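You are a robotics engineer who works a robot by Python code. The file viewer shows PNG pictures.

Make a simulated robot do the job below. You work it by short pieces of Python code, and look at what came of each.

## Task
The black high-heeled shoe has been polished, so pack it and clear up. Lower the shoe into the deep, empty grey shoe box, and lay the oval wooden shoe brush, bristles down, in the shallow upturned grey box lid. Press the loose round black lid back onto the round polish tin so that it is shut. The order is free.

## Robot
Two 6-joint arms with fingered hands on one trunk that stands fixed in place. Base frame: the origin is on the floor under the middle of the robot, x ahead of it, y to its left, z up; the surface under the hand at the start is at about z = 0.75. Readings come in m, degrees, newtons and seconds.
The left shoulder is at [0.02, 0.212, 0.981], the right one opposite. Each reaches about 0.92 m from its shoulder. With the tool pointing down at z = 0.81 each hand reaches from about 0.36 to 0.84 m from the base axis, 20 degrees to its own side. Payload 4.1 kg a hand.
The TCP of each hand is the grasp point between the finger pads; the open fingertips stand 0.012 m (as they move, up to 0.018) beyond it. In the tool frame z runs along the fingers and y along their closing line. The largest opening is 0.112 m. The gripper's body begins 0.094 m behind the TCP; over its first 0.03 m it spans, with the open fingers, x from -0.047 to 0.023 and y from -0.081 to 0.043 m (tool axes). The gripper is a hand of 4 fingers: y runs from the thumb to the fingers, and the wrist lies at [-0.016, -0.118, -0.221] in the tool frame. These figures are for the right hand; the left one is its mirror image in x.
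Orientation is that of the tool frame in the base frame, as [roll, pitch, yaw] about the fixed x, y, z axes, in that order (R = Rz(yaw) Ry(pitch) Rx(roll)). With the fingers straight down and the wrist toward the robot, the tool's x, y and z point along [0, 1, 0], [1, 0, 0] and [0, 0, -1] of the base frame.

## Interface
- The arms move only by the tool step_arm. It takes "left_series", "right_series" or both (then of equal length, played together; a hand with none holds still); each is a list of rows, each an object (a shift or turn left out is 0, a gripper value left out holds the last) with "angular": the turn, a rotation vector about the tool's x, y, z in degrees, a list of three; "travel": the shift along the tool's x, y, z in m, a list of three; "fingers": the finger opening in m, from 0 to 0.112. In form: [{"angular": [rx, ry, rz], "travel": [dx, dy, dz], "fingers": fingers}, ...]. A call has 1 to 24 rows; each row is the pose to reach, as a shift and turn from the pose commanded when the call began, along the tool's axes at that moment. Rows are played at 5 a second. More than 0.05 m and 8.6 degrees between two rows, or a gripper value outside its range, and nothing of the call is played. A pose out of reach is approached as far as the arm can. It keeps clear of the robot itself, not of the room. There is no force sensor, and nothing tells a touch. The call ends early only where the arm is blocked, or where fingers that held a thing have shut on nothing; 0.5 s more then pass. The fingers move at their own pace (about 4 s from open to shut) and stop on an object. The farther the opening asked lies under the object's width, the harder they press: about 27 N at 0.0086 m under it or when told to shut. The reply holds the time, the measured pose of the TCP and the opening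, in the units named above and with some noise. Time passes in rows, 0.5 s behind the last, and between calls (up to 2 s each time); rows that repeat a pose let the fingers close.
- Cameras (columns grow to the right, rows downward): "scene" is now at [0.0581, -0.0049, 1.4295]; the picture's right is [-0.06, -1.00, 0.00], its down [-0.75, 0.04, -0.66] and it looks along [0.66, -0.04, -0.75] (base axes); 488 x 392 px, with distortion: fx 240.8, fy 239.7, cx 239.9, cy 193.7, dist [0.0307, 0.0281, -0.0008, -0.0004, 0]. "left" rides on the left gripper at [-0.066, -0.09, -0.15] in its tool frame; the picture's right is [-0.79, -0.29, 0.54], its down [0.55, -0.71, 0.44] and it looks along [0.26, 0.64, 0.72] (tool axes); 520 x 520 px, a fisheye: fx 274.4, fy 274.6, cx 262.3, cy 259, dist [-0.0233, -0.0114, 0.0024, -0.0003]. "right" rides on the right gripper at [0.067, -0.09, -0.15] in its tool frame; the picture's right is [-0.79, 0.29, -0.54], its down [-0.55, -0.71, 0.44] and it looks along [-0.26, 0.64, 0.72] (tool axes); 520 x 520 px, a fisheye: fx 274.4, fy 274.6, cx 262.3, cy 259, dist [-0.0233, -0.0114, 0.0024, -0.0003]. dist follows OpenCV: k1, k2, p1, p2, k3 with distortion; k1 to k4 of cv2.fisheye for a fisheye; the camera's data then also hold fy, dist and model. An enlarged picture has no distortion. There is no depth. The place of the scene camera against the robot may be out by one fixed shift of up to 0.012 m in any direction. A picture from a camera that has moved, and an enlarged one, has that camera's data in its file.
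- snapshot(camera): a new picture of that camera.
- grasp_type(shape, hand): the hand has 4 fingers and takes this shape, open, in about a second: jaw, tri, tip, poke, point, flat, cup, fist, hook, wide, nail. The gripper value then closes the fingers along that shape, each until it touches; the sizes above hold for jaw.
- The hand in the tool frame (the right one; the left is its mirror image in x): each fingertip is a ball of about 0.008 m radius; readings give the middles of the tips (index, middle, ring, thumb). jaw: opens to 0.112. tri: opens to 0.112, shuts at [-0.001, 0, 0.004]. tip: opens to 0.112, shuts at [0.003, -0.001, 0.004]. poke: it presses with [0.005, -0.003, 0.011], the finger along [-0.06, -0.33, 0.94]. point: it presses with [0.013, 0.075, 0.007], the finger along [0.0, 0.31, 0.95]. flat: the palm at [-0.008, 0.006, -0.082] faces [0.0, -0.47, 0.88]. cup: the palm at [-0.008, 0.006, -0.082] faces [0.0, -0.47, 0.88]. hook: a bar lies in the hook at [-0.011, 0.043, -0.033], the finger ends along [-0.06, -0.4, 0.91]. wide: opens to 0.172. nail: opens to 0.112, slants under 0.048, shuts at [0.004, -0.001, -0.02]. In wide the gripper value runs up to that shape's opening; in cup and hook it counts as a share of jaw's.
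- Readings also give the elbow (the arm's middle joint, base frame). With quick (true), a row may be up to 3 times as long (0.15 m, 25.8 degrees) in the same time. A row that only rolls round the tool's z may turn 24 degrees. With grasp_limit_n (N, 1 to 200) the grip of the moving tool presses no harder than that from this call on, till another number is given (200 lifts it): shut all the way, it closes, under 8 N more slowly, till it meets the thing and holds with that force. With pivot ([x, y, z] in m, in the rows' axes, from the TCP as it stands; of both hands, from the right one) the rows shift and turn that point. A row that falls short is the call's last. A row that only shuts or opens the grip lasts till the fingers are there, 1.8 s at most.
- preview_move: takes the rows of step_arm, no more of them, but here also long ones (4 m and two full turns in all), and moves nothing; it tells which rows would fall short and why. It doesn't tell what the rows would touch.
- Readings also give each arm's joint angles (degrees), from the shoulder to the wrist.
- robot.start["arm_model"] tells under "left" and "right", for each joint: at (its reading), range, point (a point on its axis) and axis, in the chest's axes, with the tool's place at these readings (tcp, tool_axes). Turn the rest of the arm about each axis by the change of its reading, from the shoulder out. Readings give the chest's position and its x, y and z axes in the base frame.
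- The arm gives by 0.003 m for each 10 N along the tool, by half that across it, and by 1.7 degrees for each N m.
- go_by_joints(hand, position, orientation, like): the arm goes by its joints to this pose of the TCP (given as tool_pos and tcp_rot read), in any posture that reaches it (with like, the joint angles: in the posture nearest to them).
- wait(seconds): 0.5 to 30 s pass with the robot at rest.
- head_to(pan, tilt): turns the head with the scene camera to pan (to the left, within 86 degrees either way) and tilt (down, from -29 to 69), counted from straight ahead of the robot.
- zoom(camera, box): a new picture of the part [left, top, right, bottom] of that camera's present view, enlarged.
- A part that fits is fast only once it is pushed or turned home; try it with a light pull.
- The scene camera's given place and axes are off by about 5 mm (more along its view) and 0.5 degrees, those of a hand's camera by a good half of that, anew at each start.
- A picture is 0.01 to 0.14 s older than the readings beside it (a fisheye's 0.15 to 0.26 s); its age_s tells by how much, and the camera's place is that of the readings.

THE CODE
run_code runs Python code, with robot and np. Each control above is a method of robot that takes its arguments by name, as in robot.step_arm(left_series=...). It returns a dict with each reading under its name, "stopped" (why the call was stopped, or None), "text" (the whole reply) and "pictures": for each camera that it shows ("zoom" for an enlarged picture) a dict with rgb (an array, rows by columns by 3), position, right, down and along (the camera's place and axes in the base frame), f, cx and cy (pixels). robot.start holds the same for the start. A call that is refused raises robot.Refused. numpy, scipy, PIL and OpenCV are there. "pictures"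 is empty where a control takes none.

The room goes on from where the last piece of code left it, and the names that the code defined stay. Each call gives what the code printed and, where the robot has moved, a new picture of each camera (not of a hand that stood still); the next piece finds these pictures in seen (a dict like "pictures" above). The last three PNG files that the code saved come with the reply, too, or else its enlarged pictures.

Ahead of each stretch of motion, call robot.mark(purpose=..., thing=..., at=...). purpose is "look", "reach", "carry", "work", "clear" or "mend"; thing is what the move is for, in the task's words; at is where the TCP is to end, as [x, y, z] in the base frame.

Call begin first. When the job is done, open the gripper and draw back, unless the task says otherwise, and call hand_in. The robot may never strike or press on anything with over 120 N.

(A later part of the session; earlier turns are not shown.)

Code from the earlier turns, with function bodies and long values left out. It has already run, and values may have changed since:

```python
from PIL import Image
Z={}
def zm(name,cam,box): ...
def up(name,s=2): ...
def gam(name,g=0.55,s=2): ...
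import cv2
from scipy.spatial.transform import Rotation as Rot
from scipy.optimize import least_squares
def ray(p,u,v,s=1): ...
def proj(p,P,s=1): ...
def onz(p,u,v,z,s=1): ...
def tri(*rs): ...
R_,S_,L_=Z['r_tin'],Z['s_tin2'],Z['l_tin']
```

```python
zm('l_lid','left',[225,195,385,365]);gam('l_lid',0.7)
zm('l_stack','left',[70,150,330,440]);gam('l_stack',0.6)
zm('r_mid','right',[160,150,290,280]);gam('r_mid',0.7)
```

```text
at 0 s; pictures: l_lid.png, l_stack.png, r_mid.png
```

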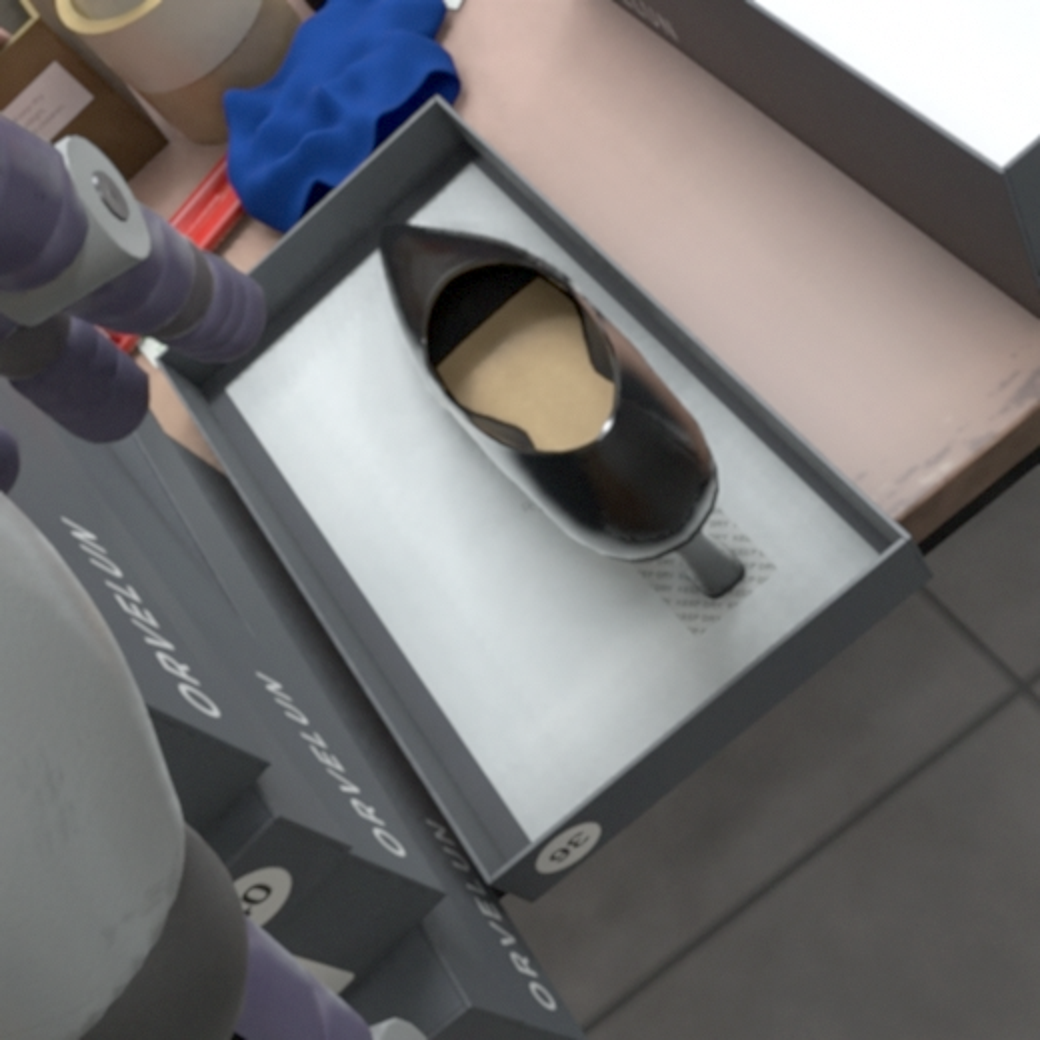

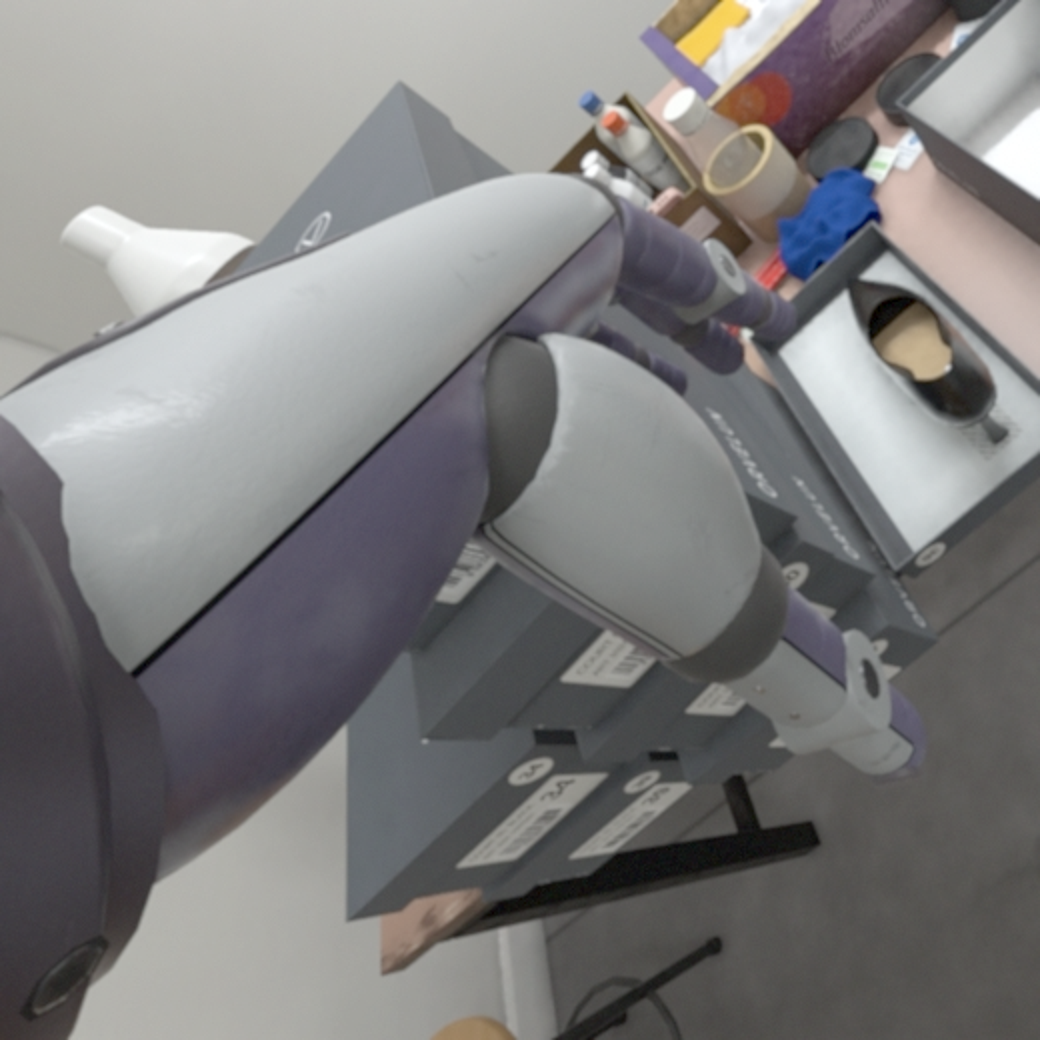

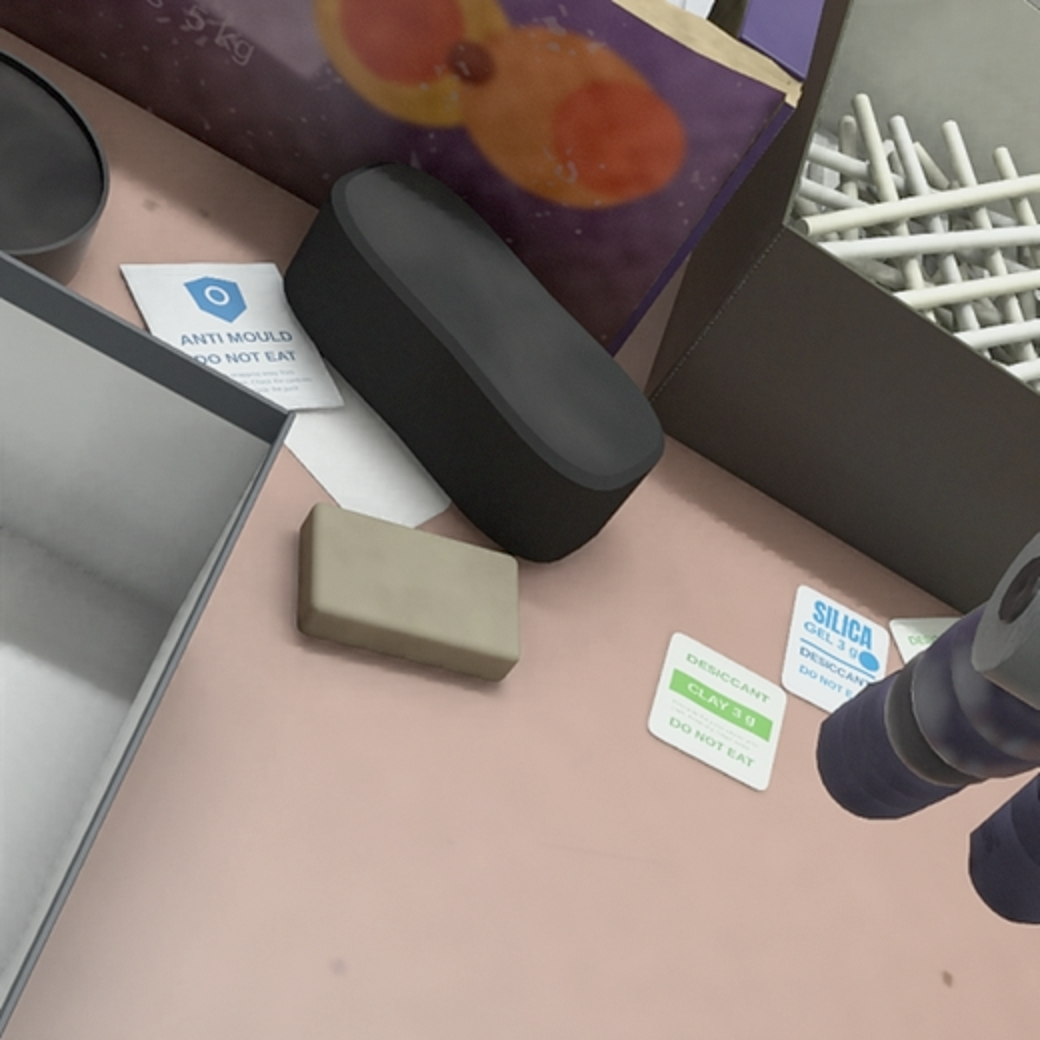

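```python
CAM={}  # name -> camera id
def camof(n): return CAM.get(n,{'r':'right','l':'left','s':'scene'}[n[0]])
ERR={c:np.zeros(6) for c in ['scene','left','right']}
def cor(n,E=None):
    E=E or ERR
    p=dict(Z[n]); e=E[camof(n)]
    M=np.stack([p['right'],p['down'],p['along']],1)
    U,_,Vt=np.linalg.svd(M);M=U@Vt
    p['position']=np.array(p['position'])+M@e[:3]
    M=M@Rot.from_rotvec(e[3:]).as_matrix()
    p['right'],p['down'],p['along']=M.T
    return p
OBS={
'boxFL':[('r_tin',419,598),('s_tin2',510,377),('l_tin',609,522)],
'boxFR':[('r_mid',295,413),('l_box',266,297),('s_box',535,73)],
'boxNL':[('r_box',149,668),('l_box',417,783),('s_box',291,596)],
'boxNR':[('r_box',710,844),('l_box',786,472),('s_box',715,524)],
'T_boxNL':[('r_box',222,761),('l_box',456,898),('s_box',301,742)],
'T_boxNR':[('r_box',677,891),('l_box',771,641),('s_box',691,673)],
'T_dot':[('r_box',949,646),('s_box',739,373)],
'T_spot':[('r_tin',982,771),('s_tin2',826,258),('l_tin',790,255)],
'sach':[('r_tin',260,691),('s_tin2',344,588),('l_tin',541,885)],
'B':[('r_tin',753,345),('s_tin2',444,73),('l_tin',303,357)],
'lidFR':[('r_shoe',860,446),('l_lid',437,96),('s_tin2',199,697)],
'lidNR':[('r_shoe',188,1011),('l_lid',909,536),('s_shoe2',730,713)],
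'lidFL':[('r_shoe',362,201),('s_shoe',244,178)],
'lidNL':[('l_lid',490,884),('s_shoe',220,680)],
'T_spot2':[('r_mid',947,978),('l_box',687,75),('s_brush',236,265)],
'T_spot3':[('s_brush2',308,695),('l_brush',420,824)],
'des':[('r_mid',765,791),('s_box',855,124),('l_box',514,176)],
}
def tr(obs): return tri(*[ray(cor(n),u,v,2) for n,u,v in obs])
def bundle(verbose=True,zs=0.004):
    names=list(OBS); cams=list(ERR)
    x0=np.concatenate([ERR[c] for c in cams]+[[0.75]]+[tr(OBS[k])[0] for k in names])
    sig={'scene':[.006,.006,.008]+[np.radians(.4)]*3,'left':[.002,.002,.003]+[np.radians(.25)]*3,'right':[.002,.002,.003]+[np.radians(.25)]*3}
    def f(x):
        E={c:x[6*i:6*i+6] for i,c in enumerate(cams)}; zt=x[18]; P=x[19:].reshape(-1,3)
        r=[E[c]/sig[c] for c in cams]+[[(zt-0.75)/zs]]
        C={}
        for k,X in zip(names,P):
            for n,u,v in OBS[k]:
                if n not in C: C[n]=cor(n,E)
                o,d=ray(C[n],u,v,2); w=X-o
                r.append(np.cross(w/np.linalg.norm(w),d)/0.0007)
            if k.startswith('T_'): r.append([(X[2]-zt)/0.0005])
        return np.concatenate(r)
    s=least_squares(f,x0,loss='soft_l1',x_scale=0.01)
    for i,c in enumerate(cams): ERR[c]=s.x[6*i:6*i+6]
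    if verbose:
        for c in cams: print(c,ERR[c][:3],np.degrees(ERR[c][3:]))
        print('table',s.x[18],'cost',s.cost)
        for k in names: print(k,*tr(OBS[k]))
    return s.x[18]
ZT=bundle()
```

```text
scene [ 0.0043 -0.003   0.0001] [-0.031   0.596  -0.8539]
left [-0.0013 -0.0029  0.0003] [-0.4142  0.4796 -0.1154]
right [-0.0015  0.0017 -0.0023] [-0.1449  0.1473 -0.1165]
table 0.7453577387152392 cost 54.559309297008525
boxFL [0.7819 0.0593 0.837 ] [0.0002, 0.0002, 0.0001]
boxFR [ 0.8084 -0.0997  0.8385] [0.0002, 0.0002, 0.0004]
boxNL [0.5105 0.013  0.8396] [0.0, 0.0, 0.0]
boxNR [ 0.5367 -0.1451  0.8411] [0.0003, 0.0003, 0.0003]
T_boxNL [0.5099 0.0121 0.7452] [0.0002, 0.0006, 0.0007]
T_boxNR [ 0.5372 -0.1464  0.7443] [0.0004, 0.0003, 0.0003]
T_dot [ 0.7052 -0.1913  0.7438] [0.0002, 0.0002]
T_spot [ 0.9157 -0.0209  0.7655] [0.0016, 0.0021, 0.0005]
sach [0.8118 0.1118 0.7413] [0.0001, 0.0002, 0.0001]
B [0.9581 0.0862 0.8017] [0.0001, 0.0002, 0.0001]
lidFR [0.7358 0.1391 0.7755] [0.0003, 0.0001, 0.0004]
lidNR [0.4574 0.0892 0.7787] [0.0003, 0.0002, 0.0005]
lidFL [0.7071 0.3082 0.7696] [0.0023, 0.0023]
lidNL [0.4243 0.2537 0.7849] [0.0, 0.0]
T_spot2 [ 0.8636 -0.3651  0.742 ] [0.0001, 0.0003, 0.0002]
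T_spot3 [ 0.7092 -0.3894  0.7446] [0.0002, 0.0002]
des [ 0.885  -0.2795  0.7419] [0.0004, 0.0008, 0.0005]
at 0 s; pictures: none, as the robot has not moved
```

```python
del OBS['T_spot']; del OBS['lidFL']; del OBS['lidNL']
ZT=bundle(zs=0.006)
def ortho(n,z,xr,yr,res=0.0005,g=0.6,grid=0.02):
    p=cor(n)
    xs=np.arange(xr[1],xr[0],-res); ys=np.arange(yr[1],yr[0],-res)
    X,Y=np.meshgrid(xs,ys,indexing='ij')
    uv=proj(p,np.stack([X.ravel(),Y.ravel(),np.full(X.size,z)],1)).astype(np.float32)
    im=cv2.remap(p['rgb'],uv[:,0].reshape(X.shape),uv[:,1].reshape(X.shape),cv2.INTER_CUBIC)
    im=(255*(im/255.)**g).astype(np.uint8).copy()
    ov=im.copy()
    for x in np.arange(np.ceil(xr[0]/grid)*grid,xr[1],grid):
        r=int(round((xr[1]-x)/res)); cv2.line(ov,(0,r),(im.shape[1],r),(255,255,0),1)
    for y in np.arange(np.ceil(yr[0]/grid)*grid,yr[1],grid):
        c=int(round((yr[1]-y)/res)); cv2.line(ov,(c,0),(c,im.shape[0]),(255,255,0),1)
    im=cv2.addWeighted(im,0.7,ov,0.3,0)
    for x in np.arange(np.ceil(xr[0]/grid)*grid,xr[1],grid):
        r=int(round((xr[1]-x)/res)); cv2.putText(im,'%.2f'%x,(0,r),0,0.35,(255,0,0),1)
    for y in np.arange(np.ceil(yr[0]/grid)*grid,yr[1],grid):
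        c=int(round((yr[1]-y)/res)); cv2.putText(im,'%.2f'%y,(c-12,10),0,0.35,(255,0,0),1)
    return im
def circfit(obs,x0):
    def f(x):
        r=[]
        for n,pts in obs:
            p=cor(n)
            for u,v in pts:
                P=onz(p,u,v,x[2],2); r.append(np.hypot(*(P[:2]-x[:2]))-x[3])
        return np.array(r)
    s=least_squares(f,x0); return s.x,np.abs(s.fun).max()
tinobs=[('r_tin',[(608,655),(625,608),(700,580),(800,597),(880,650),(930,718),(938,760),(910,803),(860,823),(620,700)]),
('s_tin2',[(511,330),(530,288),(590,249),(660,235),(740,246),(795,283),(811,320),(525,368)]),
('l_tin',[(517,500),(540,425),(610,352),(690,306),(750,295),(810,312),(535,547),(590,567)])]
print('tin',circfit(tinobs,[0.87,0.02,0.77,0.037]))
lidobs=[('r_tin',[(235,420),(262,376),(330,361),(420,378),(520,434),(575,490),(584,525),(555,570),(470,587),(370,562),(280,503)]),
('s_tin2',[(155,375),(185,322),(250,286),(320,279),(400,300),(436,350),(410,405),(340,440),(170,415)]),
('l_tin',[(219,775),(250,700),(320,630),(410,595),(465,612),(485,670),(455,745),(240,830)])]
print('lid ring',circfit(lidobs,[0.86,0.12,0.76,0.035]))
```

```text
scene [0.0038 0.0005 0.0006] [ 0.3526  0.4922 -0.7154]
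left [-0.001  -0.0013  0.001 ] [-0.0963  0.1241 -0.0565]
right [-0.0005  0.001  -0.002 ] [0.1363 0.0571 0.0553]
table 0.744407011427075 cost 9.956957299462413
boxFL [0.7841 0.0611 0.8393] [0.0, 0.0001, 0.0001]
boxFR [ 0.8108 -0.0981  0.8404] [0.0001, 0.0002, 0.0003]
boxNL [0.5129 0.015  0.8394] [0.0001, 0.0, 0.0]
boxNR [ 0.5395 -0.1437  0.8399] [0.0003, 0.0003, 0.0004]
T_boxNL [0.5127 0.0143 0.7452] [0.0002, 0.0005, 0.0006]
T_boxNR [ 0.5403 -0.1445  0.7434] [0.0003, 0.0003, 0.0003]
T_dot [ 0.7085 -0.1895  0.7441] [0.0002, 0.0002]
sach [0.8141 0.1138 0.7446] [0.0, 0.0, 0.0]
B [0.9594 0.0879 0.806 ] [0.0002, 0.0002, 0.0002]
lidFR [0.7382 0.1411 0.7781] [0.0002, 0.0001, 0.0001]
lidNR [0.4597 0.0914 0.7791] [0.0003, 0.0003, 0.0006]
T_spot2 [ 0.8661 -0.363   0.7437] [0.0003, 0.0002, 0.0003]
T_spot3 [ 0.7123 -0.3879  0.7443] [0.0001, 0.0001]
des [ 0.8872 -0.2773  0.7442] [0.0003, 0.0007, 0.0005]
tin (array([0.8908, 0.028 , 0.7694, 0.0414]), np.float64(0.0008197917369161742))
lid ring (array([0.889 , 0.1294, 0.761 , 0.0379]), np.float64(0.0023947394688665774))
at 0 s; pictures: none, as the robot has not moved
```

```python
AM=robot.start['arm_model']; CH=np.array([0,0,0.981])
def fk(side,q,full=False):
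    m=AM[side]; R=np.eye(3); t=np.zeros(3); pts=[];axs=[]
    for a,p,q0,qi in zip(m['axis'],m['point'],m['at'],q):
        a=np.array(a);p=np.array(p)
        pts.append(R@p+t+CH);axs.append(R@a)
        if np.linalg.norm(a)<.5: continue
        Ri=Rot.from_rotvec(a/np.linalg.norm(a)*np.radians(qi-q0)).as_matrix()
        t=R@(p-Ri@p)+t; R=R@Ri
    P=R@np.array(m['tcp'])+t+CH; M=R@np.array(m['tool_axes']).T
    return (P,M,pts,axs) if full else (P,M)
def rpy(a): return Rot.from_euler('xyz',a,degrees=True).as_matrix()
R0=np.array([[0,1,0],[1,0,0],[0,0,-1.]]).T
CMD={s:(np.array(robot.start[s+'_tool_pos']),R0.copy()) for s in ['left','right']}
def row(side,P,M,f=None):
    P0,M0=CMD[side]
    r={'travel':(M0.T@(np.array(P)-P0)).tolist(),'angular':np.degrees(Rot.from_matrix(M0.T@M).as_rotvec()).tolist()}
    if f is not None: r['fingers']=float(f)
    return r
def ori(yaw,al=0,be=0):
    # yaw: azimuth of closing line; al: tilt about tool y; be: far end of the closing line raised
    return Rot.from_euler('z',yaw,degrees=True).as_matrix()@Rot.from_euler('y',-be,degrees=True).as_matrix()@R0@Rot.from_euler('y',al,degrees=True).as_matrix()
SH=np.array([0.02,0.2119,0.981]); WL=np.array([0.0165,-0.1182,-0.2214])
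for be in [30,34,37,40,44,48]:
    M=ori(-12,0,be);P=np.array([0.891,0.028,0.77])
    r=robot.preview_move(left_series=[row('left',P,M)])
    print(be,np.linalg.norm(P+M@WL-SH).round(4),r['text'])
Image.fromarray(ortho('s_tin',ZT,(0.72,1.02),(-0.1,0.32),0.0004)).save('o1.png')
zm('s_tape','scene',[148,108,212,180]);gam('s_tape',0.7)
zm('r_tape','right',[45,60,145,180]);gam('r_tape',0.7)
```

```text
30 0.6819 left hand would fall short: row 1 (row 1: the arm is stretched; short by 0.018 m and 1.0 degrees; no clear posture reaches the last pose from here)
left fingertips at the last pose, as now bent (base frame): [[0.944, 0.004, 0.798], [0.95, 0.026, 0.798], [0.953, 0.049, 0.802], [0.838, 0.038, 0.736]]
34 0.6752 left hand would fall short: row 1 (row 1: joint 4 at its end (1 is at the shoulder); short by 0.16 m and 10.0 degrees; no clear posture reaches the last pose from here)
left fingertips at the last pose, as now bent (base frame): [[0.942, 0.004, 0.802], [0.948, 0.026, 0.802], [0.95, 0.049, 0.805], [0.841, 0.038, 0.732]]
37 0.6711 left hand would fall short: row 1 (row 1: joint 4 at its end (1 is at the shoulder); short by 0.196 m and 13.0 degrees; no clear posture reaches the last pose from here)
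left fingertips at the last pose, as now bent (base frame): [[0.941, 0.004, 0.804], [0.946, 0.027, 0.805], [0.949, 0.05, 0.808], [0.843, 0.038, 0.73]]
40 0.668 left hand would fall short: row 1 (row 1: joint 4 at its end (1 is at the shoulder); short by 0.235 m and 16.0 degrees; no clear posture reaches the last pose from here)
left fingertips at the last pose, as now bent (base frame): [[0.939, 0.005, 0.807], [0.944, 0.027, 0.808], [0.946, 0.05, 0.811], [0.845, 0.037, 0.727]]
44 0.6652 left hand would fall short: row 1 (row 1: joint 4 at its end (1 is at the shoulder); short by 0.272 m and 21.0 degrees; no clear posture reaches the last pose from here)
left fingertips at the last pose, as now bent (base frame): [[0.936, 0.005, 0.811], [0.941, 0.028, 0.811], [0.944, 0.051, 0.814], [0.848, 0.036, 0.724]]
48 0.6641 left hand would fall short: row 1 (row 1: joint 4 at its end (1 is at the shoulder); short by 0.309 m and 25.0 degrees; no clear posture reaches the last pose from here)
left fingertips at the last pose, as now bent (base frame): [[0.933, 0.006, 0.814], [0.939, 0.028, 0.815], [0.94, 0.051, 0.817], [0.851, 0.036, 0.721]]
at 0 s; pictures: scene, o1.png, s_tape.png, r_tape.png
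```

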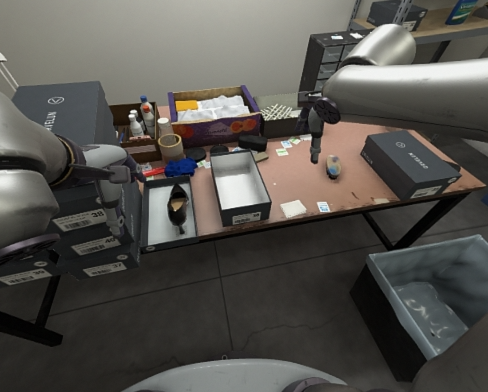

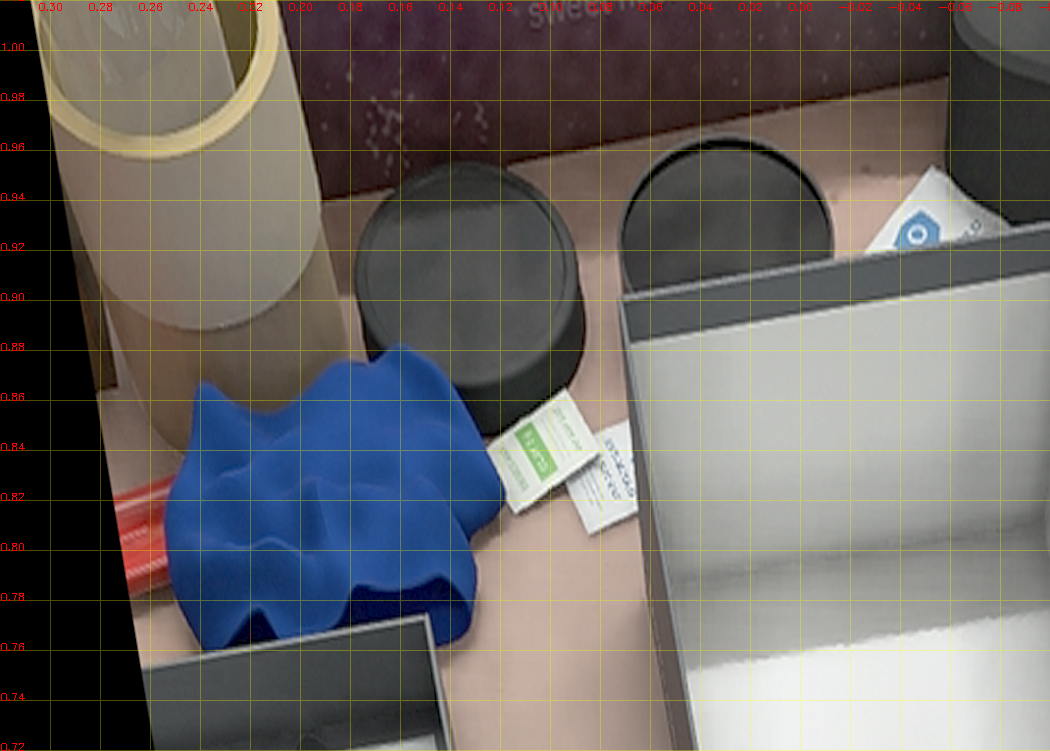

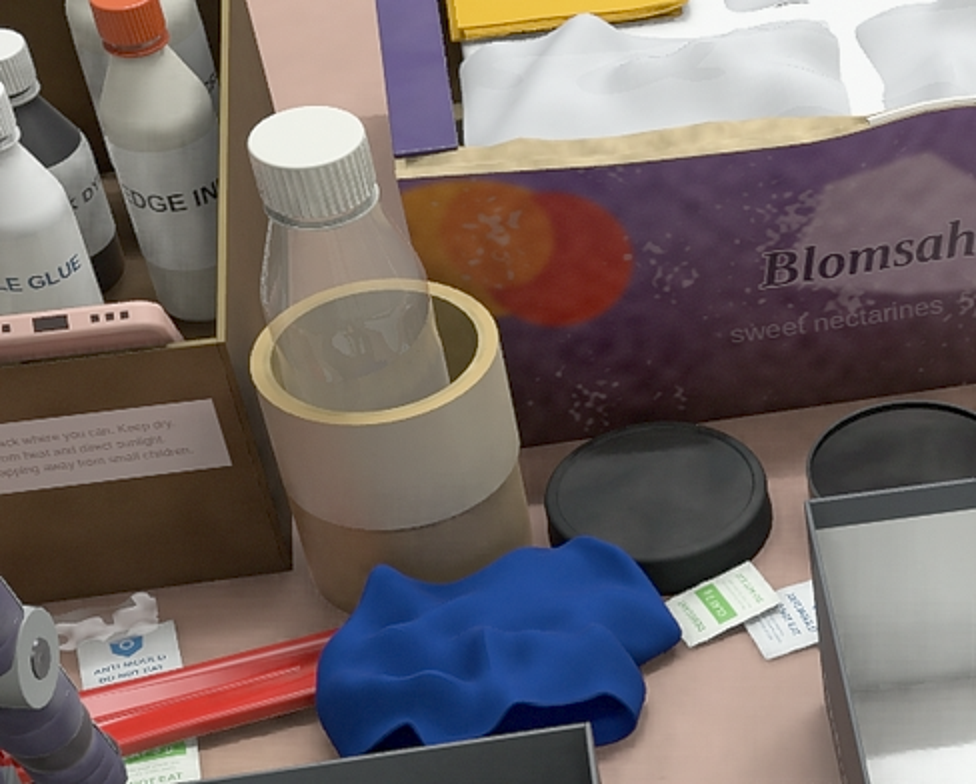

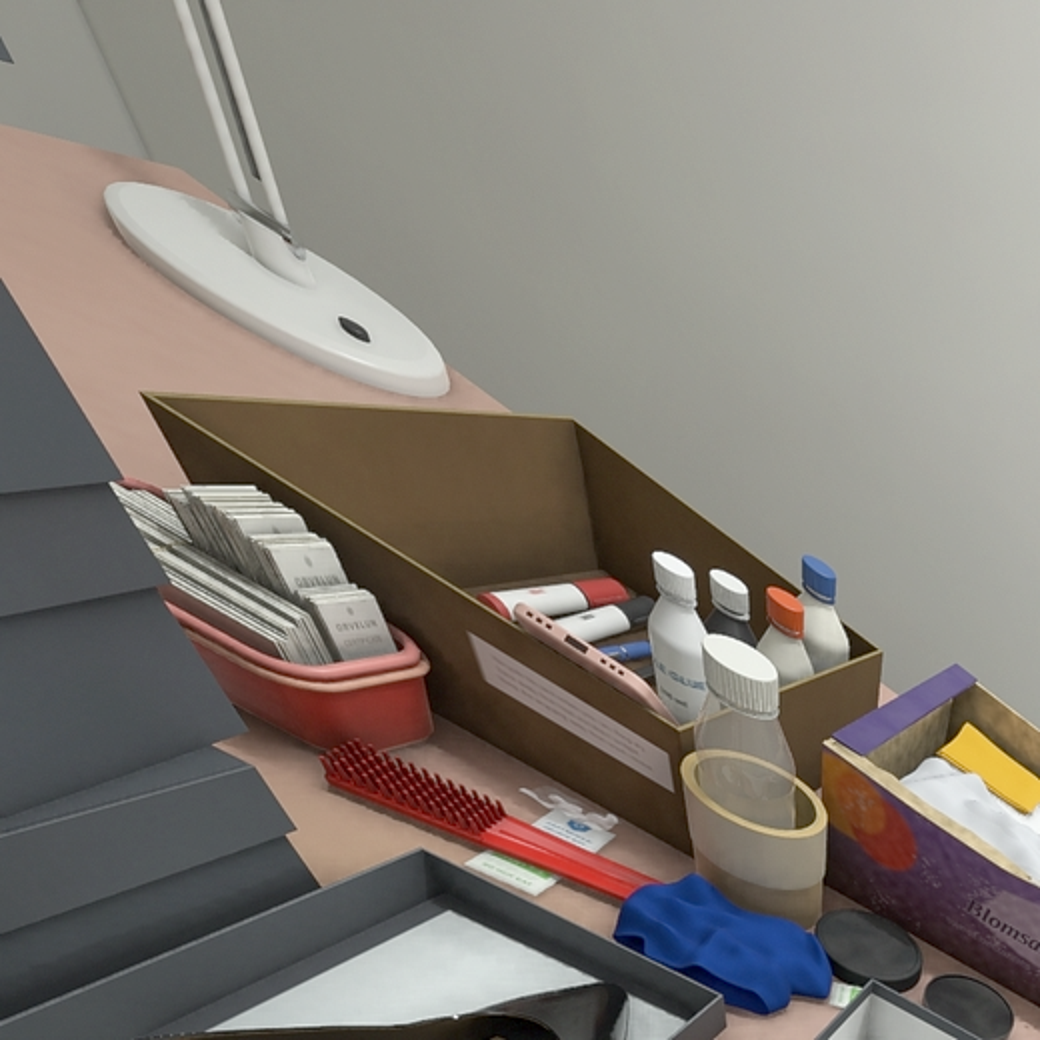

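```python
mid=row('left',[0.65,0.12,0.95],ori(-12,0,15))
for be,x in [(48,0.891),(48,0.885),(48,0.88),(48,0.87),(0,0.79),(0,0.78),(0,0.775),(0,0.77),(0,0.76)]:
    M=ori(-12,0,be);P=np.array([x,0.028,0.77])
    r=robot.preview_move(left_series=[mid,row('left',P,M)])
    print(be,x,np.linalg.norm(P+M@WL-SH).round(4),r['text'].split('\n')[0])
print(r.keys())
P,M,pts,axs=fk('left',AM['left']['at'],True)
print(np.linalg.norm(pts[3]-pts[1]),np.linalg.norm(pts[5]-pts[3]),M.T@(pts[5]-P))
for q4 in [0,2,5,10,15,20]:
    q=list(AM['left']['at']);q[3]=q4
    P,M,pts,axs=fk('left',q,True);print(q4,np.linalg.norm(pts[5]-pts[1]))
```

```text
48 0.891 0.6641 left hand would fall short: row 2 (row 2: joint 4 at its end (1 is at the shoulder); short by 0.248 m and 27.0 degrees; no clear posture reaches the last pose from here)
48 0.885 0.6584 left hand would fall short: row 2 (row 2: joint 4 at its end (1 is at the shoulder); short by 0.244 m and 27.0 degrees; another posture of the arm reaches the last pose)
48 0.88 0.6536 left hand would fall short: row 2 (row 2: joint 4 at its end (1 is at the shoulder); short by 0.241 m and 27.0 degrees; another posture of the arm reaches the last pose)
48 0.87 0.6441 left hand would fall short: row 2 (row 2: joint 4 at its end (1 is at the shoulder); short by 0.237 m and 27.0 degrees; another posture of the arm reaches the last pose)
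0 0.79 0.6733 left hand would fall short: row 2 (row 2: the arm is stretched; short by 0.01 m and 1.0 degrees; no clear posture reaches the last pose from here; it does with the tool turned by [-3.0, -15.0, 0.0] degrees about the base axes)
0 0.78 0.6635 every row is in reach
0 0.775 0.6586 every row is in reach
0 0.77 0.6538 every row is in reach
0 0.76 0.644 every row is in reach
dict_keys(['stopped', 'text', 'every row is in reach', 'left fingertips at the last pose, as now bent (base frame)', 'pictures'])
0.37398723240239085 0.29595771657451336 [ 0.0165 -0.1182 -0.2214]
0 0.6560099151049056
2 0.6581319197580858
5 0.6609460864148649
10 0.6646479542658688
15 0.6671080752375083
20 0.6683215075716067
at 0 s; pictures: scene
```

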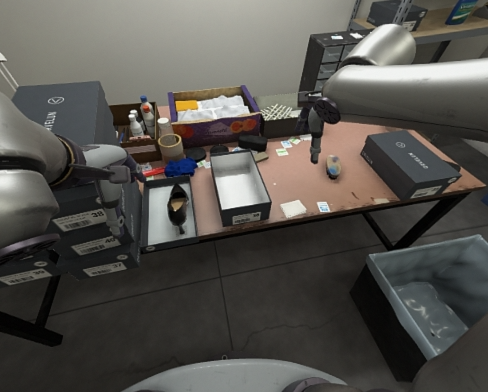

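```python
print('toe',tr([('s_shoe2',462,67),('l_shoe',175,235),('r_shoe',697,432)]))
print('heel base rear right',tr([('s_shoe2',565,681),('l_shoe',812,857),('r_shoe',212,874)]))
print('heel base rear left',tr([('s_shoe2',511,689),('l_shoe',762,896)]))
print('counter top back',tr([('s_shoe2',432,399),('l_shoe',545,620)]))
print('insole front left',tr([('s_shoe2',406,265),('r_shoe',487,513)]))
def curve3d(nA,ptsA,nB,ptsB):
    B=np.array(ptsB,float); t=np.linspace(0,len(B)-1,400)
    Bi=np.stack([np.interp(t,np.arange(len(B)),B[:,i]) for i in range(2)],1)
    pB=cor(nB);pA=cor(nA)
    rb=[ray(pB,u,v,2) for u,v in Bi]
    for u,v in ptsA:
        ra=ray(pA,u,v,2)
        c=[tri(ra,r) for r in rb]; i=int(np.argmin([x[1][0] for x in c])); print('  ',(u,v),c[i],Bi[i].round())
print('right rim')
curve3d('r_shoe',[(0,632),(100,622),(200,611),(300,604),(400,598),(500,590),(570,575),(598,540)],'s_shoe2',[(450,400),(495,378),(535,330),(560,292),(580,255),(583,225),(560,192),(520,172),(490,168)])
print('left rim')
curve3d('r_shoe',[(0,507),(100,503),(200,500),(300,497),(400,484),(500,477),(560,490)],'s_shoe2',[(430,399),(390,387),(363,360),(358,320),(372,283),(385,255),(400,220),(430,188),(470,169)])
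print('right sole edge')
curve3d('r_shoe',[(20,810),(100,803),(200,762),(300,708),(400,668),(500,652),(600,642)],'s_shoe2',[(480,582),(530,568),(565,540),(586,500),(586,420),(592,345),(610,312),(620,285),(612,240)])
Image.fromarray(np.hstack([ortho('s_brush2',0.783,(0.68,0.86),(-0.52,-0.36),0.0003),ortho('l_brush',0.783,(0.68,0.86),(-0.52,-0.36),0.0003)])).save('o1.png')
print('brush top',tr([('s_brush2',515,266),('l_brush',377,535)]),tr([('s_brush2',513,474),('l_brush',503,603)]))
Image.fromarray(ortho('r_mid',ZT,(0.76,0.98),(-0.26,0.04),0.0003)).save('o2.png')
print('stack top far right',tr([('s_left',374,44),('l_stack',401,80)]))
zm('s_stack','scene',[40,70,160,200]);gam('s_stack',0.6)
```

```text
toe (array([0.7121, 0.1921, 0.757 ]), [0.001, 0.0007, 0.0003])
heel base rear right (array([0.4941, 0.1421, 0.7415]), [0.0006, 0.0008, 0.0004])
heel base rear left (array([0.4869, 0.1536, 0.751 ]), [0.0003, 0.0003])
counter top back (array([0.477 , 0.1469, 0.8903]), [0.0001, 0.0001])
insole front left (array([0.636 , 0.2013, 0.7513]), [0.0002, 0.0002])
right rim
   (0, 632) (array([0.5103, 0.1488, 0.8509]), [0.0, 0.0]) [473. 389.]
   (100, 622) (array([0.5192, 0.1318, 0.8639]), [0.0, 0.0]) [538. 326.]
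   (200, 611) (array([0.5331, 0.1302, 0.8569]), [0.0, 0.0]) [555. 300.]
   (300, 604) (array([0.5497, 0.1317, 0.8429]), [0.0, 0.0]) [564. 285.]
   (400, 598) (array([0.5696, 0.1348, 0.8243]), [0.0, 0.0]) [571. 272.]
   (500, 590) (array([0.5937, 0.1377, 0.8038]), [0.0, 0.0]) [580. 253.]
   (570, 575) (array([0.6157, 0.1413, 0.7893]), [0.0, 0.0]) [583. 228.]
   (598, 540) (array([0.6345, 0.151 , 0.7846]), [0.0, 0.0]) [558. 191.]
left rim
   (0, 507) (array([0.5361, 0.1813, 0.8462]), [0.0, 0.0]) [358. 324.]
   (100, 503) (array([0.5518, 0.1859, 0.8321]), [0.0, 0.0]) [361. 312.]
   (200, 500) (array([0.5697, 0.1903, 0.8163]), [0.0, 0.0]) [367. 297.]
   (300, 497) (array([0.591 , 0.1955, 0.7977]), [0.0, 0.0]) [373. 282.]
   (400, 484) (array([0.6152, 0.196 , 0.7866]), [0.0, 0.0]) [391. 241.]
   (500, 477) (array([0.6416, 0.195 , 0.7732]), [0.0, 0.0]) [416. 203.]
   (560, 490) (array([0.6689, 0.2132, 0.73  ]), [0.0, 0.0]) [396. 230.]
right sole edge
   (20, 810) (array([0.4822, 0.129 , 0.8233]), [0.0001, 0.0001]) [560. 544.]
   (100, 803) (array([0.4921, 0.1316, 0.8093]), [0.0004, 0.0004]) [561. 543.]
   (200, 762) (array([0.5185, 0.1649, 0.7551]), [0.0, 0.0]) [480. 582.]
   (300, 708) (array([0.5334, 0.1293, 0.8096]), [0.0, 0.0]) [587. 413.]
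   (400, 668) (array([0.558 , 0.1317, 0.8015]), [0.0, 0.0]) [591. 359.]
   (500, 652) (array([0.5838, 0.1362, 0.7786]), [0.0, 0.0]) [596. 338.]
   (600, 642) (array([0.6142, 0.1406, 0.7489]), [0.0, 0.0]) [605. 321.]
brush top (array([ 0.7997, -0.4465,  0.7761]), [0.0, 0.0]) (array([ 0.734 , -0.4239,  0.7809]), [0.0002, 0.0002])
stack top far right (array([0.7245, 0.32  , 1.1366]), [0.0006, 0.0006])
at 0 s; pictures: o1.png, o2.png, s_stack.png
```

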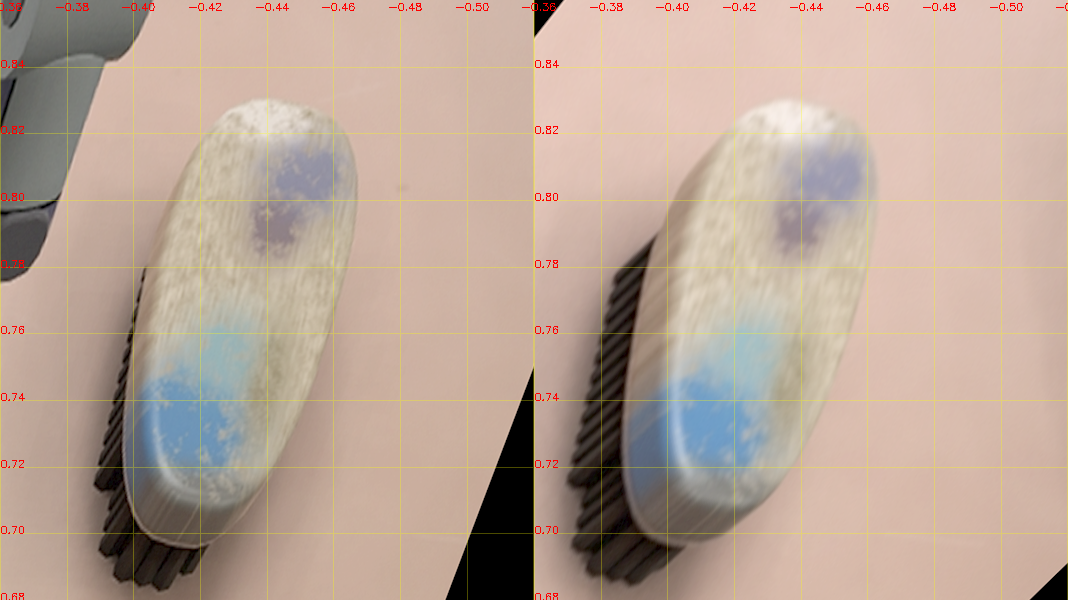

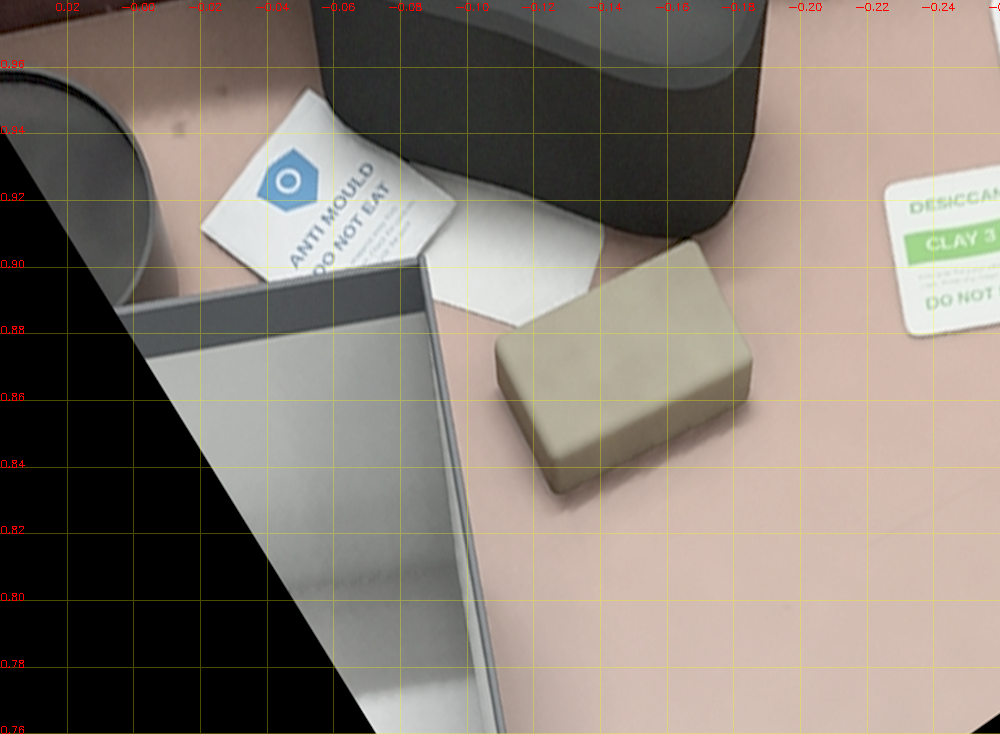

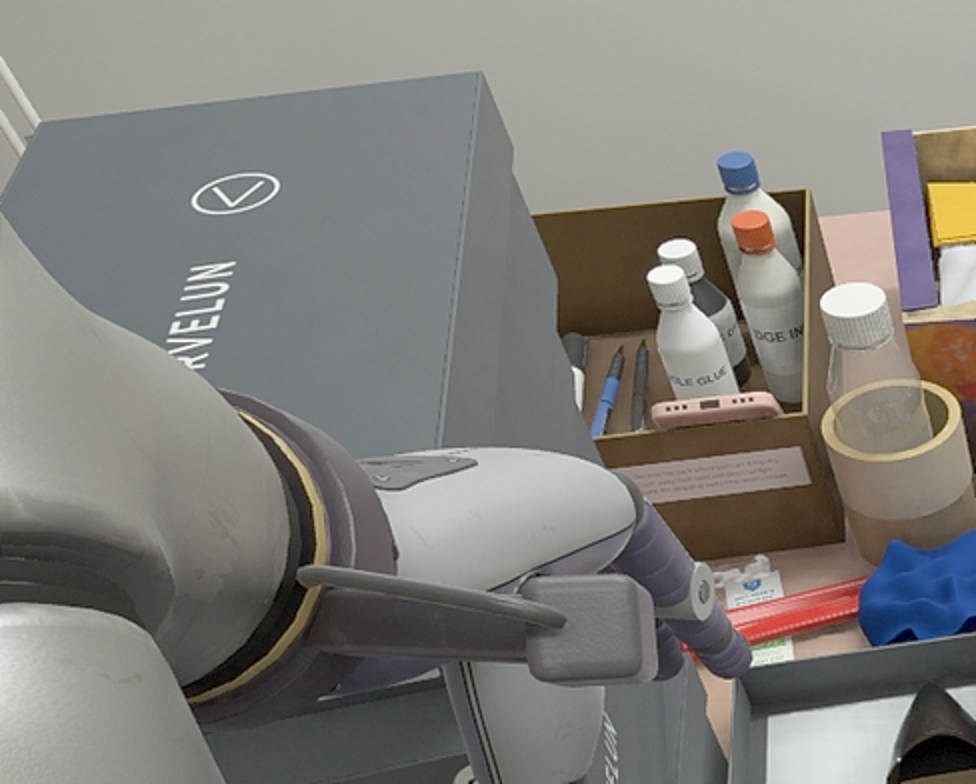

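```python
from scipy.spatial.transform import Slerp
from scipy.ndimage import gaussian_filter1d
Q={s:np.array(robot.start[s+'_joint angles']) for s in ['left','right']}
GR={'left':0.112,'right':0.112}
LAST=robot.start
def ik(side,P,M,q0):
    idx=[0,1,3,4,5,6]
    def f(x):
        q=np.zeros(7);q[idx]=x; p,m=fk(side,q)
        return np.r_[(p-P)*100,Rot.from_matrix(m.T@M).as_rotvec()*25,(x-q0[idx])*1e-5]
    s=least_squares(f,q0[idx],method='lm'); q=np.zeros(7);q[idx]=s.x
    return q,np.linalg.norm(s.fun[:3])/100
def wd(side,P,M):
    sg=1 if side=='left' else -1
    return np.linalg.norm(np.array(P)+M@(WL*[sg,1,1])-SH*[1,sg,1])
def path(side,wps,v=0.04,w=7.5,blend=0.6,n=None,ramp=(1.5,2.0)):
    """wps: (P,M[,fingers[,speed]]); returns evenly timed poses with rounded corners and eased ends"""
    Ps=[CMD[side][0]];Ms=[CMD[side][1]];Fs=[GR[side]];T=[0]
    for wp in wps:
        P=np.array(wp[0],float);M=wp[1]; f=wp[2] if len(wp)>2 and wp[2] is not None else Fs[-1]; vv=wp[3] if len(wp)>3 else v
        a=np.degrees(Rot.from_matrix(Ms[-1].T@M).magnitude())
        T.append(T[-1]+max(np.linalg.norm(P-Ps[-1])/vv,a/w,abs(f-Fs[-1])/0.0056,1e-3));Ps.append(P);Ms.append(M);Fs.append(f)
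    T=np.array(T);Ps=np.array(Ps);N=600;t=np.linspace(0,T[-1],N)
    Pd=np.stack([np.interp(t,T,Ps[:,i]) for i in range(3)],1)
    qd=Slerp(T,Rot.from_matrix(np.array(Ms)))(np.clip(t,0,T[-1])).as_quat()
    for i in range(1,N):
        if qd[i]@qd[i-1]<0: qd[i]*=-1
    def sm(A):
        if blend<=0: return A
        E=np.vstack([2*A[0]-A[:0:-1],A,2*A[-1]-A[-2::-1]])
        return gaussian_filter1d(E,min(blend/T[-1]*N,N/5),axis=0)[N-1:2*N-1]
    Pd=sm(Pd);qd=sm(qd);Fd=np.interp(t,T,Fs)
    n=n or int(np.ceil(T[-1]+sum(ramp)/2))
    tt=np.linspace(0,n,2001); vel=np.minimum(1,np.minimum(tt/ramp[0],(n-tt)/ramp[1])); s=np.cumsum(vel);s/=s[-1]
    out=[]
    for k in range(1,n+1):
        j=int(round(np.interp(k,tt,s)*(N-1))); out.append((Pd[j],Rot.from_quat(qd[j]).as_matrix(),Fd[j]))
    out[-1]=(Ps[-1],Ms[-1],Fs[-1])
    return out
def rows(side,poses):
    rs=[];last=GR[side]
    for P,M,f in poses:
        rs.append(row(side,P,M,None if abs(f-last)<1e-6 else round(float(f),4)));last=f
    return rs
def check(side,poses,q=None,show=True):
    q=Q[side].copy() if q is None else q
    for P,M,f in poses:
        q,e=ik(side,P,M,q)
        if show: print(P.round(3),'f %.3f'%f,'wd %.3f'%wd(side,P,M),q.round(0),'%.4f'%e,'elbow',fk(side,q,True)[2][3].round(2))
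    return q
def note(r,sides):
    global LAST; LAST=r
    print('t',r['time_s'],'stopped',r['stopped'])
    for s in ['left','right']: Q[s]=np.array(r[s+'_joint angles'])
    for s in sides:
        P=np.array(r[s+'_tool_pos']);M=rpy(r[s+'_tcp_rot'])
        print(s,P,'err',(P-CMD[s][0]).round(4),np.degrees(Rot.from_matrix(M@CMD[s][1].T).as_rotvec()).round(2),'w',r[s+'_gripper_width'],r[s+'_fingertips'],Q[s])
def play(left=None,right=None,**kw):
    a={}
    if left: a['left_series']=rows('left',left)
    if right: a['right_series']=rows('right',right)
    pv=robot.preview_move(**a)
    if 'fall short' in pv['text']: print(pv['text']); raise RuntimeError('not played')
    r=robot.step_arm(**a,**kw)
    for s,p in [('left',left),('right',right)]:
        if p: CMD[s]=(np.array(p[-1][0]),p[-1][1]);GR[s]=p[-1][2]
    note(r,[s for s,p in [('left',left),('right',right)] if p])
    if r['stopped']: print(r['text'])
    return r
Mb=ori(99.6); wall=np.array([0.6752,-0.1209,0.812])
Ppull=wall+Mb[:,1]*(0.022-0.064)+Mb[:,0]*0.011
p1=path('right',[(Ppull+[0,0,0.075],Mb),(Ppull,Mb,None,0.025)],w=8)
print(len(p1));check('right',p1)
print(robot.preview_move(right_series=rows('right',p1))['text'])
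pl=path('left',[([0.62,0.11,0.95],ori(-8,0,5)),([0.845,0.04,0.83],ori(-11,0,22)),([0.86,0.036,0.778],ori(-11,0,26)),([0.79,0.07,0.778],ori(-11,0,15)),([0.64,0.06,0.778],ori(-11,0,0))])
print(len(pl));check('left',pl)
print(robot.preview_move(left_series=rows('left',pl))['text'])
```

```text
18
[ 0.544 -0.206  1.062] f 0.112 wd 0.507 [-18.  15.   0. 104. -44.  38.  39.] 0.0000 elbow [ 0.14 -0.29  1.32]
[ 0.553 -0.203  1.049] f 0.112 wd 0.510 [-17.  16.   0. 101. -37.  35.  27.] 0.0000 elbow [ 0.15 -0.29  1.32]
[ 0.563 -0.2    1.035] f 0.112 wd 0.517 [-15.  19.   0.  98. -27.  33.  10.] 0.0000 elbow [ 0.17 -0.29  1.31]
[ 0.573 -0.197  1.022] f 0.112 wd 0.526 [-13.  22.   0.  93. -16.  34.  -7.] 0.0000 elbow [ 0.19 -0.29  1.31]
[ 0.583 -0.193  1.008] f 0.112 wd 0.537 [-11.  25.   0.  87.  -7.  37. -23.] 0.0000 elbow [ 0.21 -0.29  1.29]
[ 0.593 -0.19   0.994] f 0.112 wd 0.550 [ -9.  29.   0.  81.   1.  42. -36.] 0.0000 elbow [ 0.23 -0.28  1.28]
[ 0.603 -0.187  0.98 ] f 0.112 wd 0.566 [ -8.  34.   0.  74.   7.  48. -48.] 0.0000 elbow [ 0.25 -0.28  1.26]
[ 0.613 -0.183  0.967] f 0.112 wd 0.583 [ -6.  38.   0.  67.  11.  54. -57.] 0.0000 elbow [ 0.28 -0.28  1.25]
[ 0.623 -0.18   0.953] f 0.112 wd 0.601 [ -5.  43.   0.  59.  13.  61. -65.] 0.0000 elbow [ 0.3  -0.27  1.22]
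[ 0.633 -0.177  0.94 ] f 0.112 wd 0.621 [ -4.  49.   0.  49.  15.  69. -72.] 0.0000 elbow [ 0.32 -0.26  1.19]
[ 0.643 -0.174  0.926] f 0.112 wd 0.642 [ -4.  57.   0.  36.  16.  80. -77.] 0.0000 elbow [ 0.35 -0.25  1.15]
[ 0.653 -0.17   0.912] f 0.112 wd 0.663 [ -4.  69.   0.   9.  17.  97. -80.] 0.0025 elbow [ 0.38 -0.22  1.08]
[ 0.663 -0.167  0.898] f 0.112 wd 0.684 [ -4.  71.   0.   9.  17.  97. -87.] 0.0132 elbow [ 0.38 -0.22  1.07]
[ 0.67  -0.165  0.881] f 0.112 wd 0.697 [ -4.  73.   0.   9.  17.  97. -92.] 0.0200 elbow [ 0.39 -0.22  1.06]
[ 0.671 -0.164  0.86 ] f 0.112 wd 0.698 [ -3.  74.   0.   9.  16.  96. -94.] 0.0202 elbow [ 0.39 -0.22  1.05]
[ 0.671 -0.164  0.836] f 0.112 wd 0.695 [ -2.  76.   0.   9.  16.  95. -95.] 0.0186 elbow [ 0.39 -0.22  1.04]
[ 0.671 -0.164  0.818] f 0.112 wd 0.693 [ -2.  78.   0.   9.  16.  94. -96.] 0.0177 elbow [ 0.39 -0.22  1.03]
[ 0.671 -0.164  0.812] f 0.112 wd 0.692 [ -2.  78.   0.   9.  16.  94. -96.] 0.0174 elbow [ 0.39 -0.22  1.02]
right hand would fall short: row 12, 13, 14, 15, 16, 17, 18 (row 12: the arm is stretched; short by 0.004 m and 1.0 degrees; no clear posture reaches the last pose from here; it does with the tool turned by [5.0, -30.0, 0.0] degrees about the base axes)
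right fingertips at the last pose, as now bent (base frame): [[0.649, -0.104, 0.808], [0.672, -0.099, 0.808], [0.694, -0.096, 0.812], [0.682, -0.227, 0.81]]
24
[0.361 0.174 1.077] f 0.112 wd 0.388 [-39. -10.   0. 133. -52.  48.  64.] 0.0000 elbow [-0.    0.36  1.33]
[0.393 0.167 1.062] f 0.112 wd 0.393 [-34.  -5.   0. 133. -56.  42.  66.] 0.0000 elbow [0.02 0.34 1.33]
[0.426 0.158 1.045] f 0.112 wd 0.401 [-30.   0.   0. 131. -62.  36.  68.] 0.0000 elbow [0.05 0.32 1.34]
[0.46  0.15  1.028] f 0.112 wd 0.413 [-26.   6.   0. 129. -68.  31.  71.] 0.0000 elbow [0.09 0.31 1.34]
[0.494 0.141 1.012] f 0.112 wd 0.428 [-23.  11.   0. 126. -74.  28.  75.] 0.0000 elbow [0.12 0.3  1.33]
[0.526 0.133 0.996] f 0.112 wd 0.445 [-20.  16.   0. 123. -79.  25.  78.] 0.0000 elbow [0.15 0.29 1.32]
[0.56  0.125 0.979] f 0.112 wd 0.464 [-18.  22.   0. 118. -84.  23.  80.] 0.0000 elbow [0.18 0.28 1.31]
[0.594 0.116 0.963] f 0.112 wd 0.486 [-16.  27.   0. 113. -87.  21.  81.] 0.0000 elbow [0.22 0.27 1.29]
[0.627 0.107 0.946] f 0.112 wd 0.506 [-14.  33.   0. 108. -93.  19.  84.] 0.0000 elbow [0.24 0.26 1.28]
[0.66  0.097 0.929] f 0.112 wd 0.524 [ -12.   38.    0.  103. -102.   17.   92.] 0.0000 elbow [0.27 0.25 1.25]
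[0.693 0.087 0.911] f 0.112 wd 0.542 [ -11.   43.    0.   97. -112.   16.   99.] 0.0000 elbow [0.3  0.25 1.23]
[0.726 0.077 0.894] f 0.112 wd 0.563 [  -9.   49.    0.   90. -119.   15.  105.] 0.0000 elbow [0.32 0.24 1.2 ]
[0.759 0.067 0.876] f 0.112 wd 0.585 [  -8.   55.    0.   82. -125.   13.  109.] 0.0000 elbow [0.34 0.23 1.17]
[0.791 0.057 0.859] f 0.112 wd 0.608 [  -8.   62.    0.   72. -127.   12.  110.] 0.0000 elbow [0.36 0.22 1.13]
[0.823 0.047 0.84 ] f 0.112 wd 0.632 [  -7.   69.    0.   61. -126.   10.  108.] 0.0000 elbow [0.38 0.2  1.09]
[0.846 0.04  0.815] f 0.112 wd 0.648 [  -6.   76.    0.   51. -129.    8.  110.] 0.0000 elbow [0.39 0.19 1.04]
[0.849 0.041 0.788] f 0.112 wd 0.650 [  -4.   80.    0.   46. -142.    7.  122.] 0.0000 elbow [0.39 0.2  1.02]
[0.826 0.052 0.779] f 0.112 wd 0.634 [  -3.   75.    0.   56. -146.    8.  126.] 0.0000 elbow [0.39 0.21 1.04]
[0.793 0.064 0.778] f 0.112 wd 0.613 [  -3.   69.    0.   67. -142.   10.  122.] 0.0000 elbow [0.38 0.23 1.08]
[0.755 0.067 0.778] f 0.112 wd 0.589 [  -4.   64.    0.   78. -137.   12.  119.] 0.0000 elbow [0.37 0.23 1.11]
[0.717 0.065 0.778] f 0.112 wd 0.565 [  -5.   60.    0.   87. -134.   15.  117.] 0.0000 elbow [0.36 0.23 1.14]
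[0.678 0.063 0.778] f 0.112 wd 0.542 [  -7.   56.    0.   95. -129.   16.  114.] 0.0000 elbow [0.35 0.23 1.16]
[0.65  0.061 0.778] f 0.112 wd 0.526 [  -8.   54.    0.  100. -125.   17.  112.] 0.0000 elbow [0.34 0.23 1.18]
[0.64  0.06  0.778] f 0.112 wd 0.520 [  -9.   53.    0.  102. -124.   18.  112.] 0.0000 elbow [0.34 0.23 1.18]
every row is in reach
left fingertips at the last pose, as now bent (base frame): [[0.7, 0.035, 0.774], [0.705, 0.058, 0.774], [0.71, 0.08, 0.778], [0.578, 0.071, 0.776]]
at 0 s; pictures: scene
```

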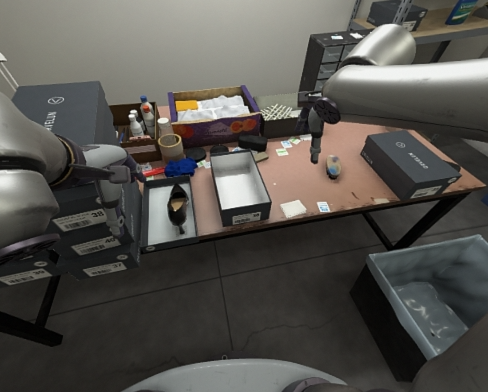

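```python
Mb=ori(98,-15)
Ppull=wall+[0,0,-0.002]+Mb[:,1]*(0.022-0.064)+Mb[:,0]*0.011
p1=path('right',[(Ppull+[-0.008,0,0.075],Mb),(Ppull,Mb,None,0.025)],w=8)
print(len(p1),max(wd('right',P,M) for P,M,f in p1))
robot.mark(purpose='reach',thing='grey shoe box',at=Ppull.tolist())
r=play(right=p1)
```

```text
18 0.6320266046771533
t 4.0 stopped None
right [ 0.6687 -0.162   0.8078] err [-0.0018  0.002   0.0006] [ 0.11 -0.09  0.23] w 0.1119 [[0.0116, 0.0625, 0.0043], [-0.0111, 0.0642, 0.0041], [-0.034, 0.0635, -0.0002], [0.0001, -0.0641, 0.0011]] [  -0.4   63.9    0.    42.2   20.3   67.8 -110.8]
at 4 s; pictures: scene, right
```

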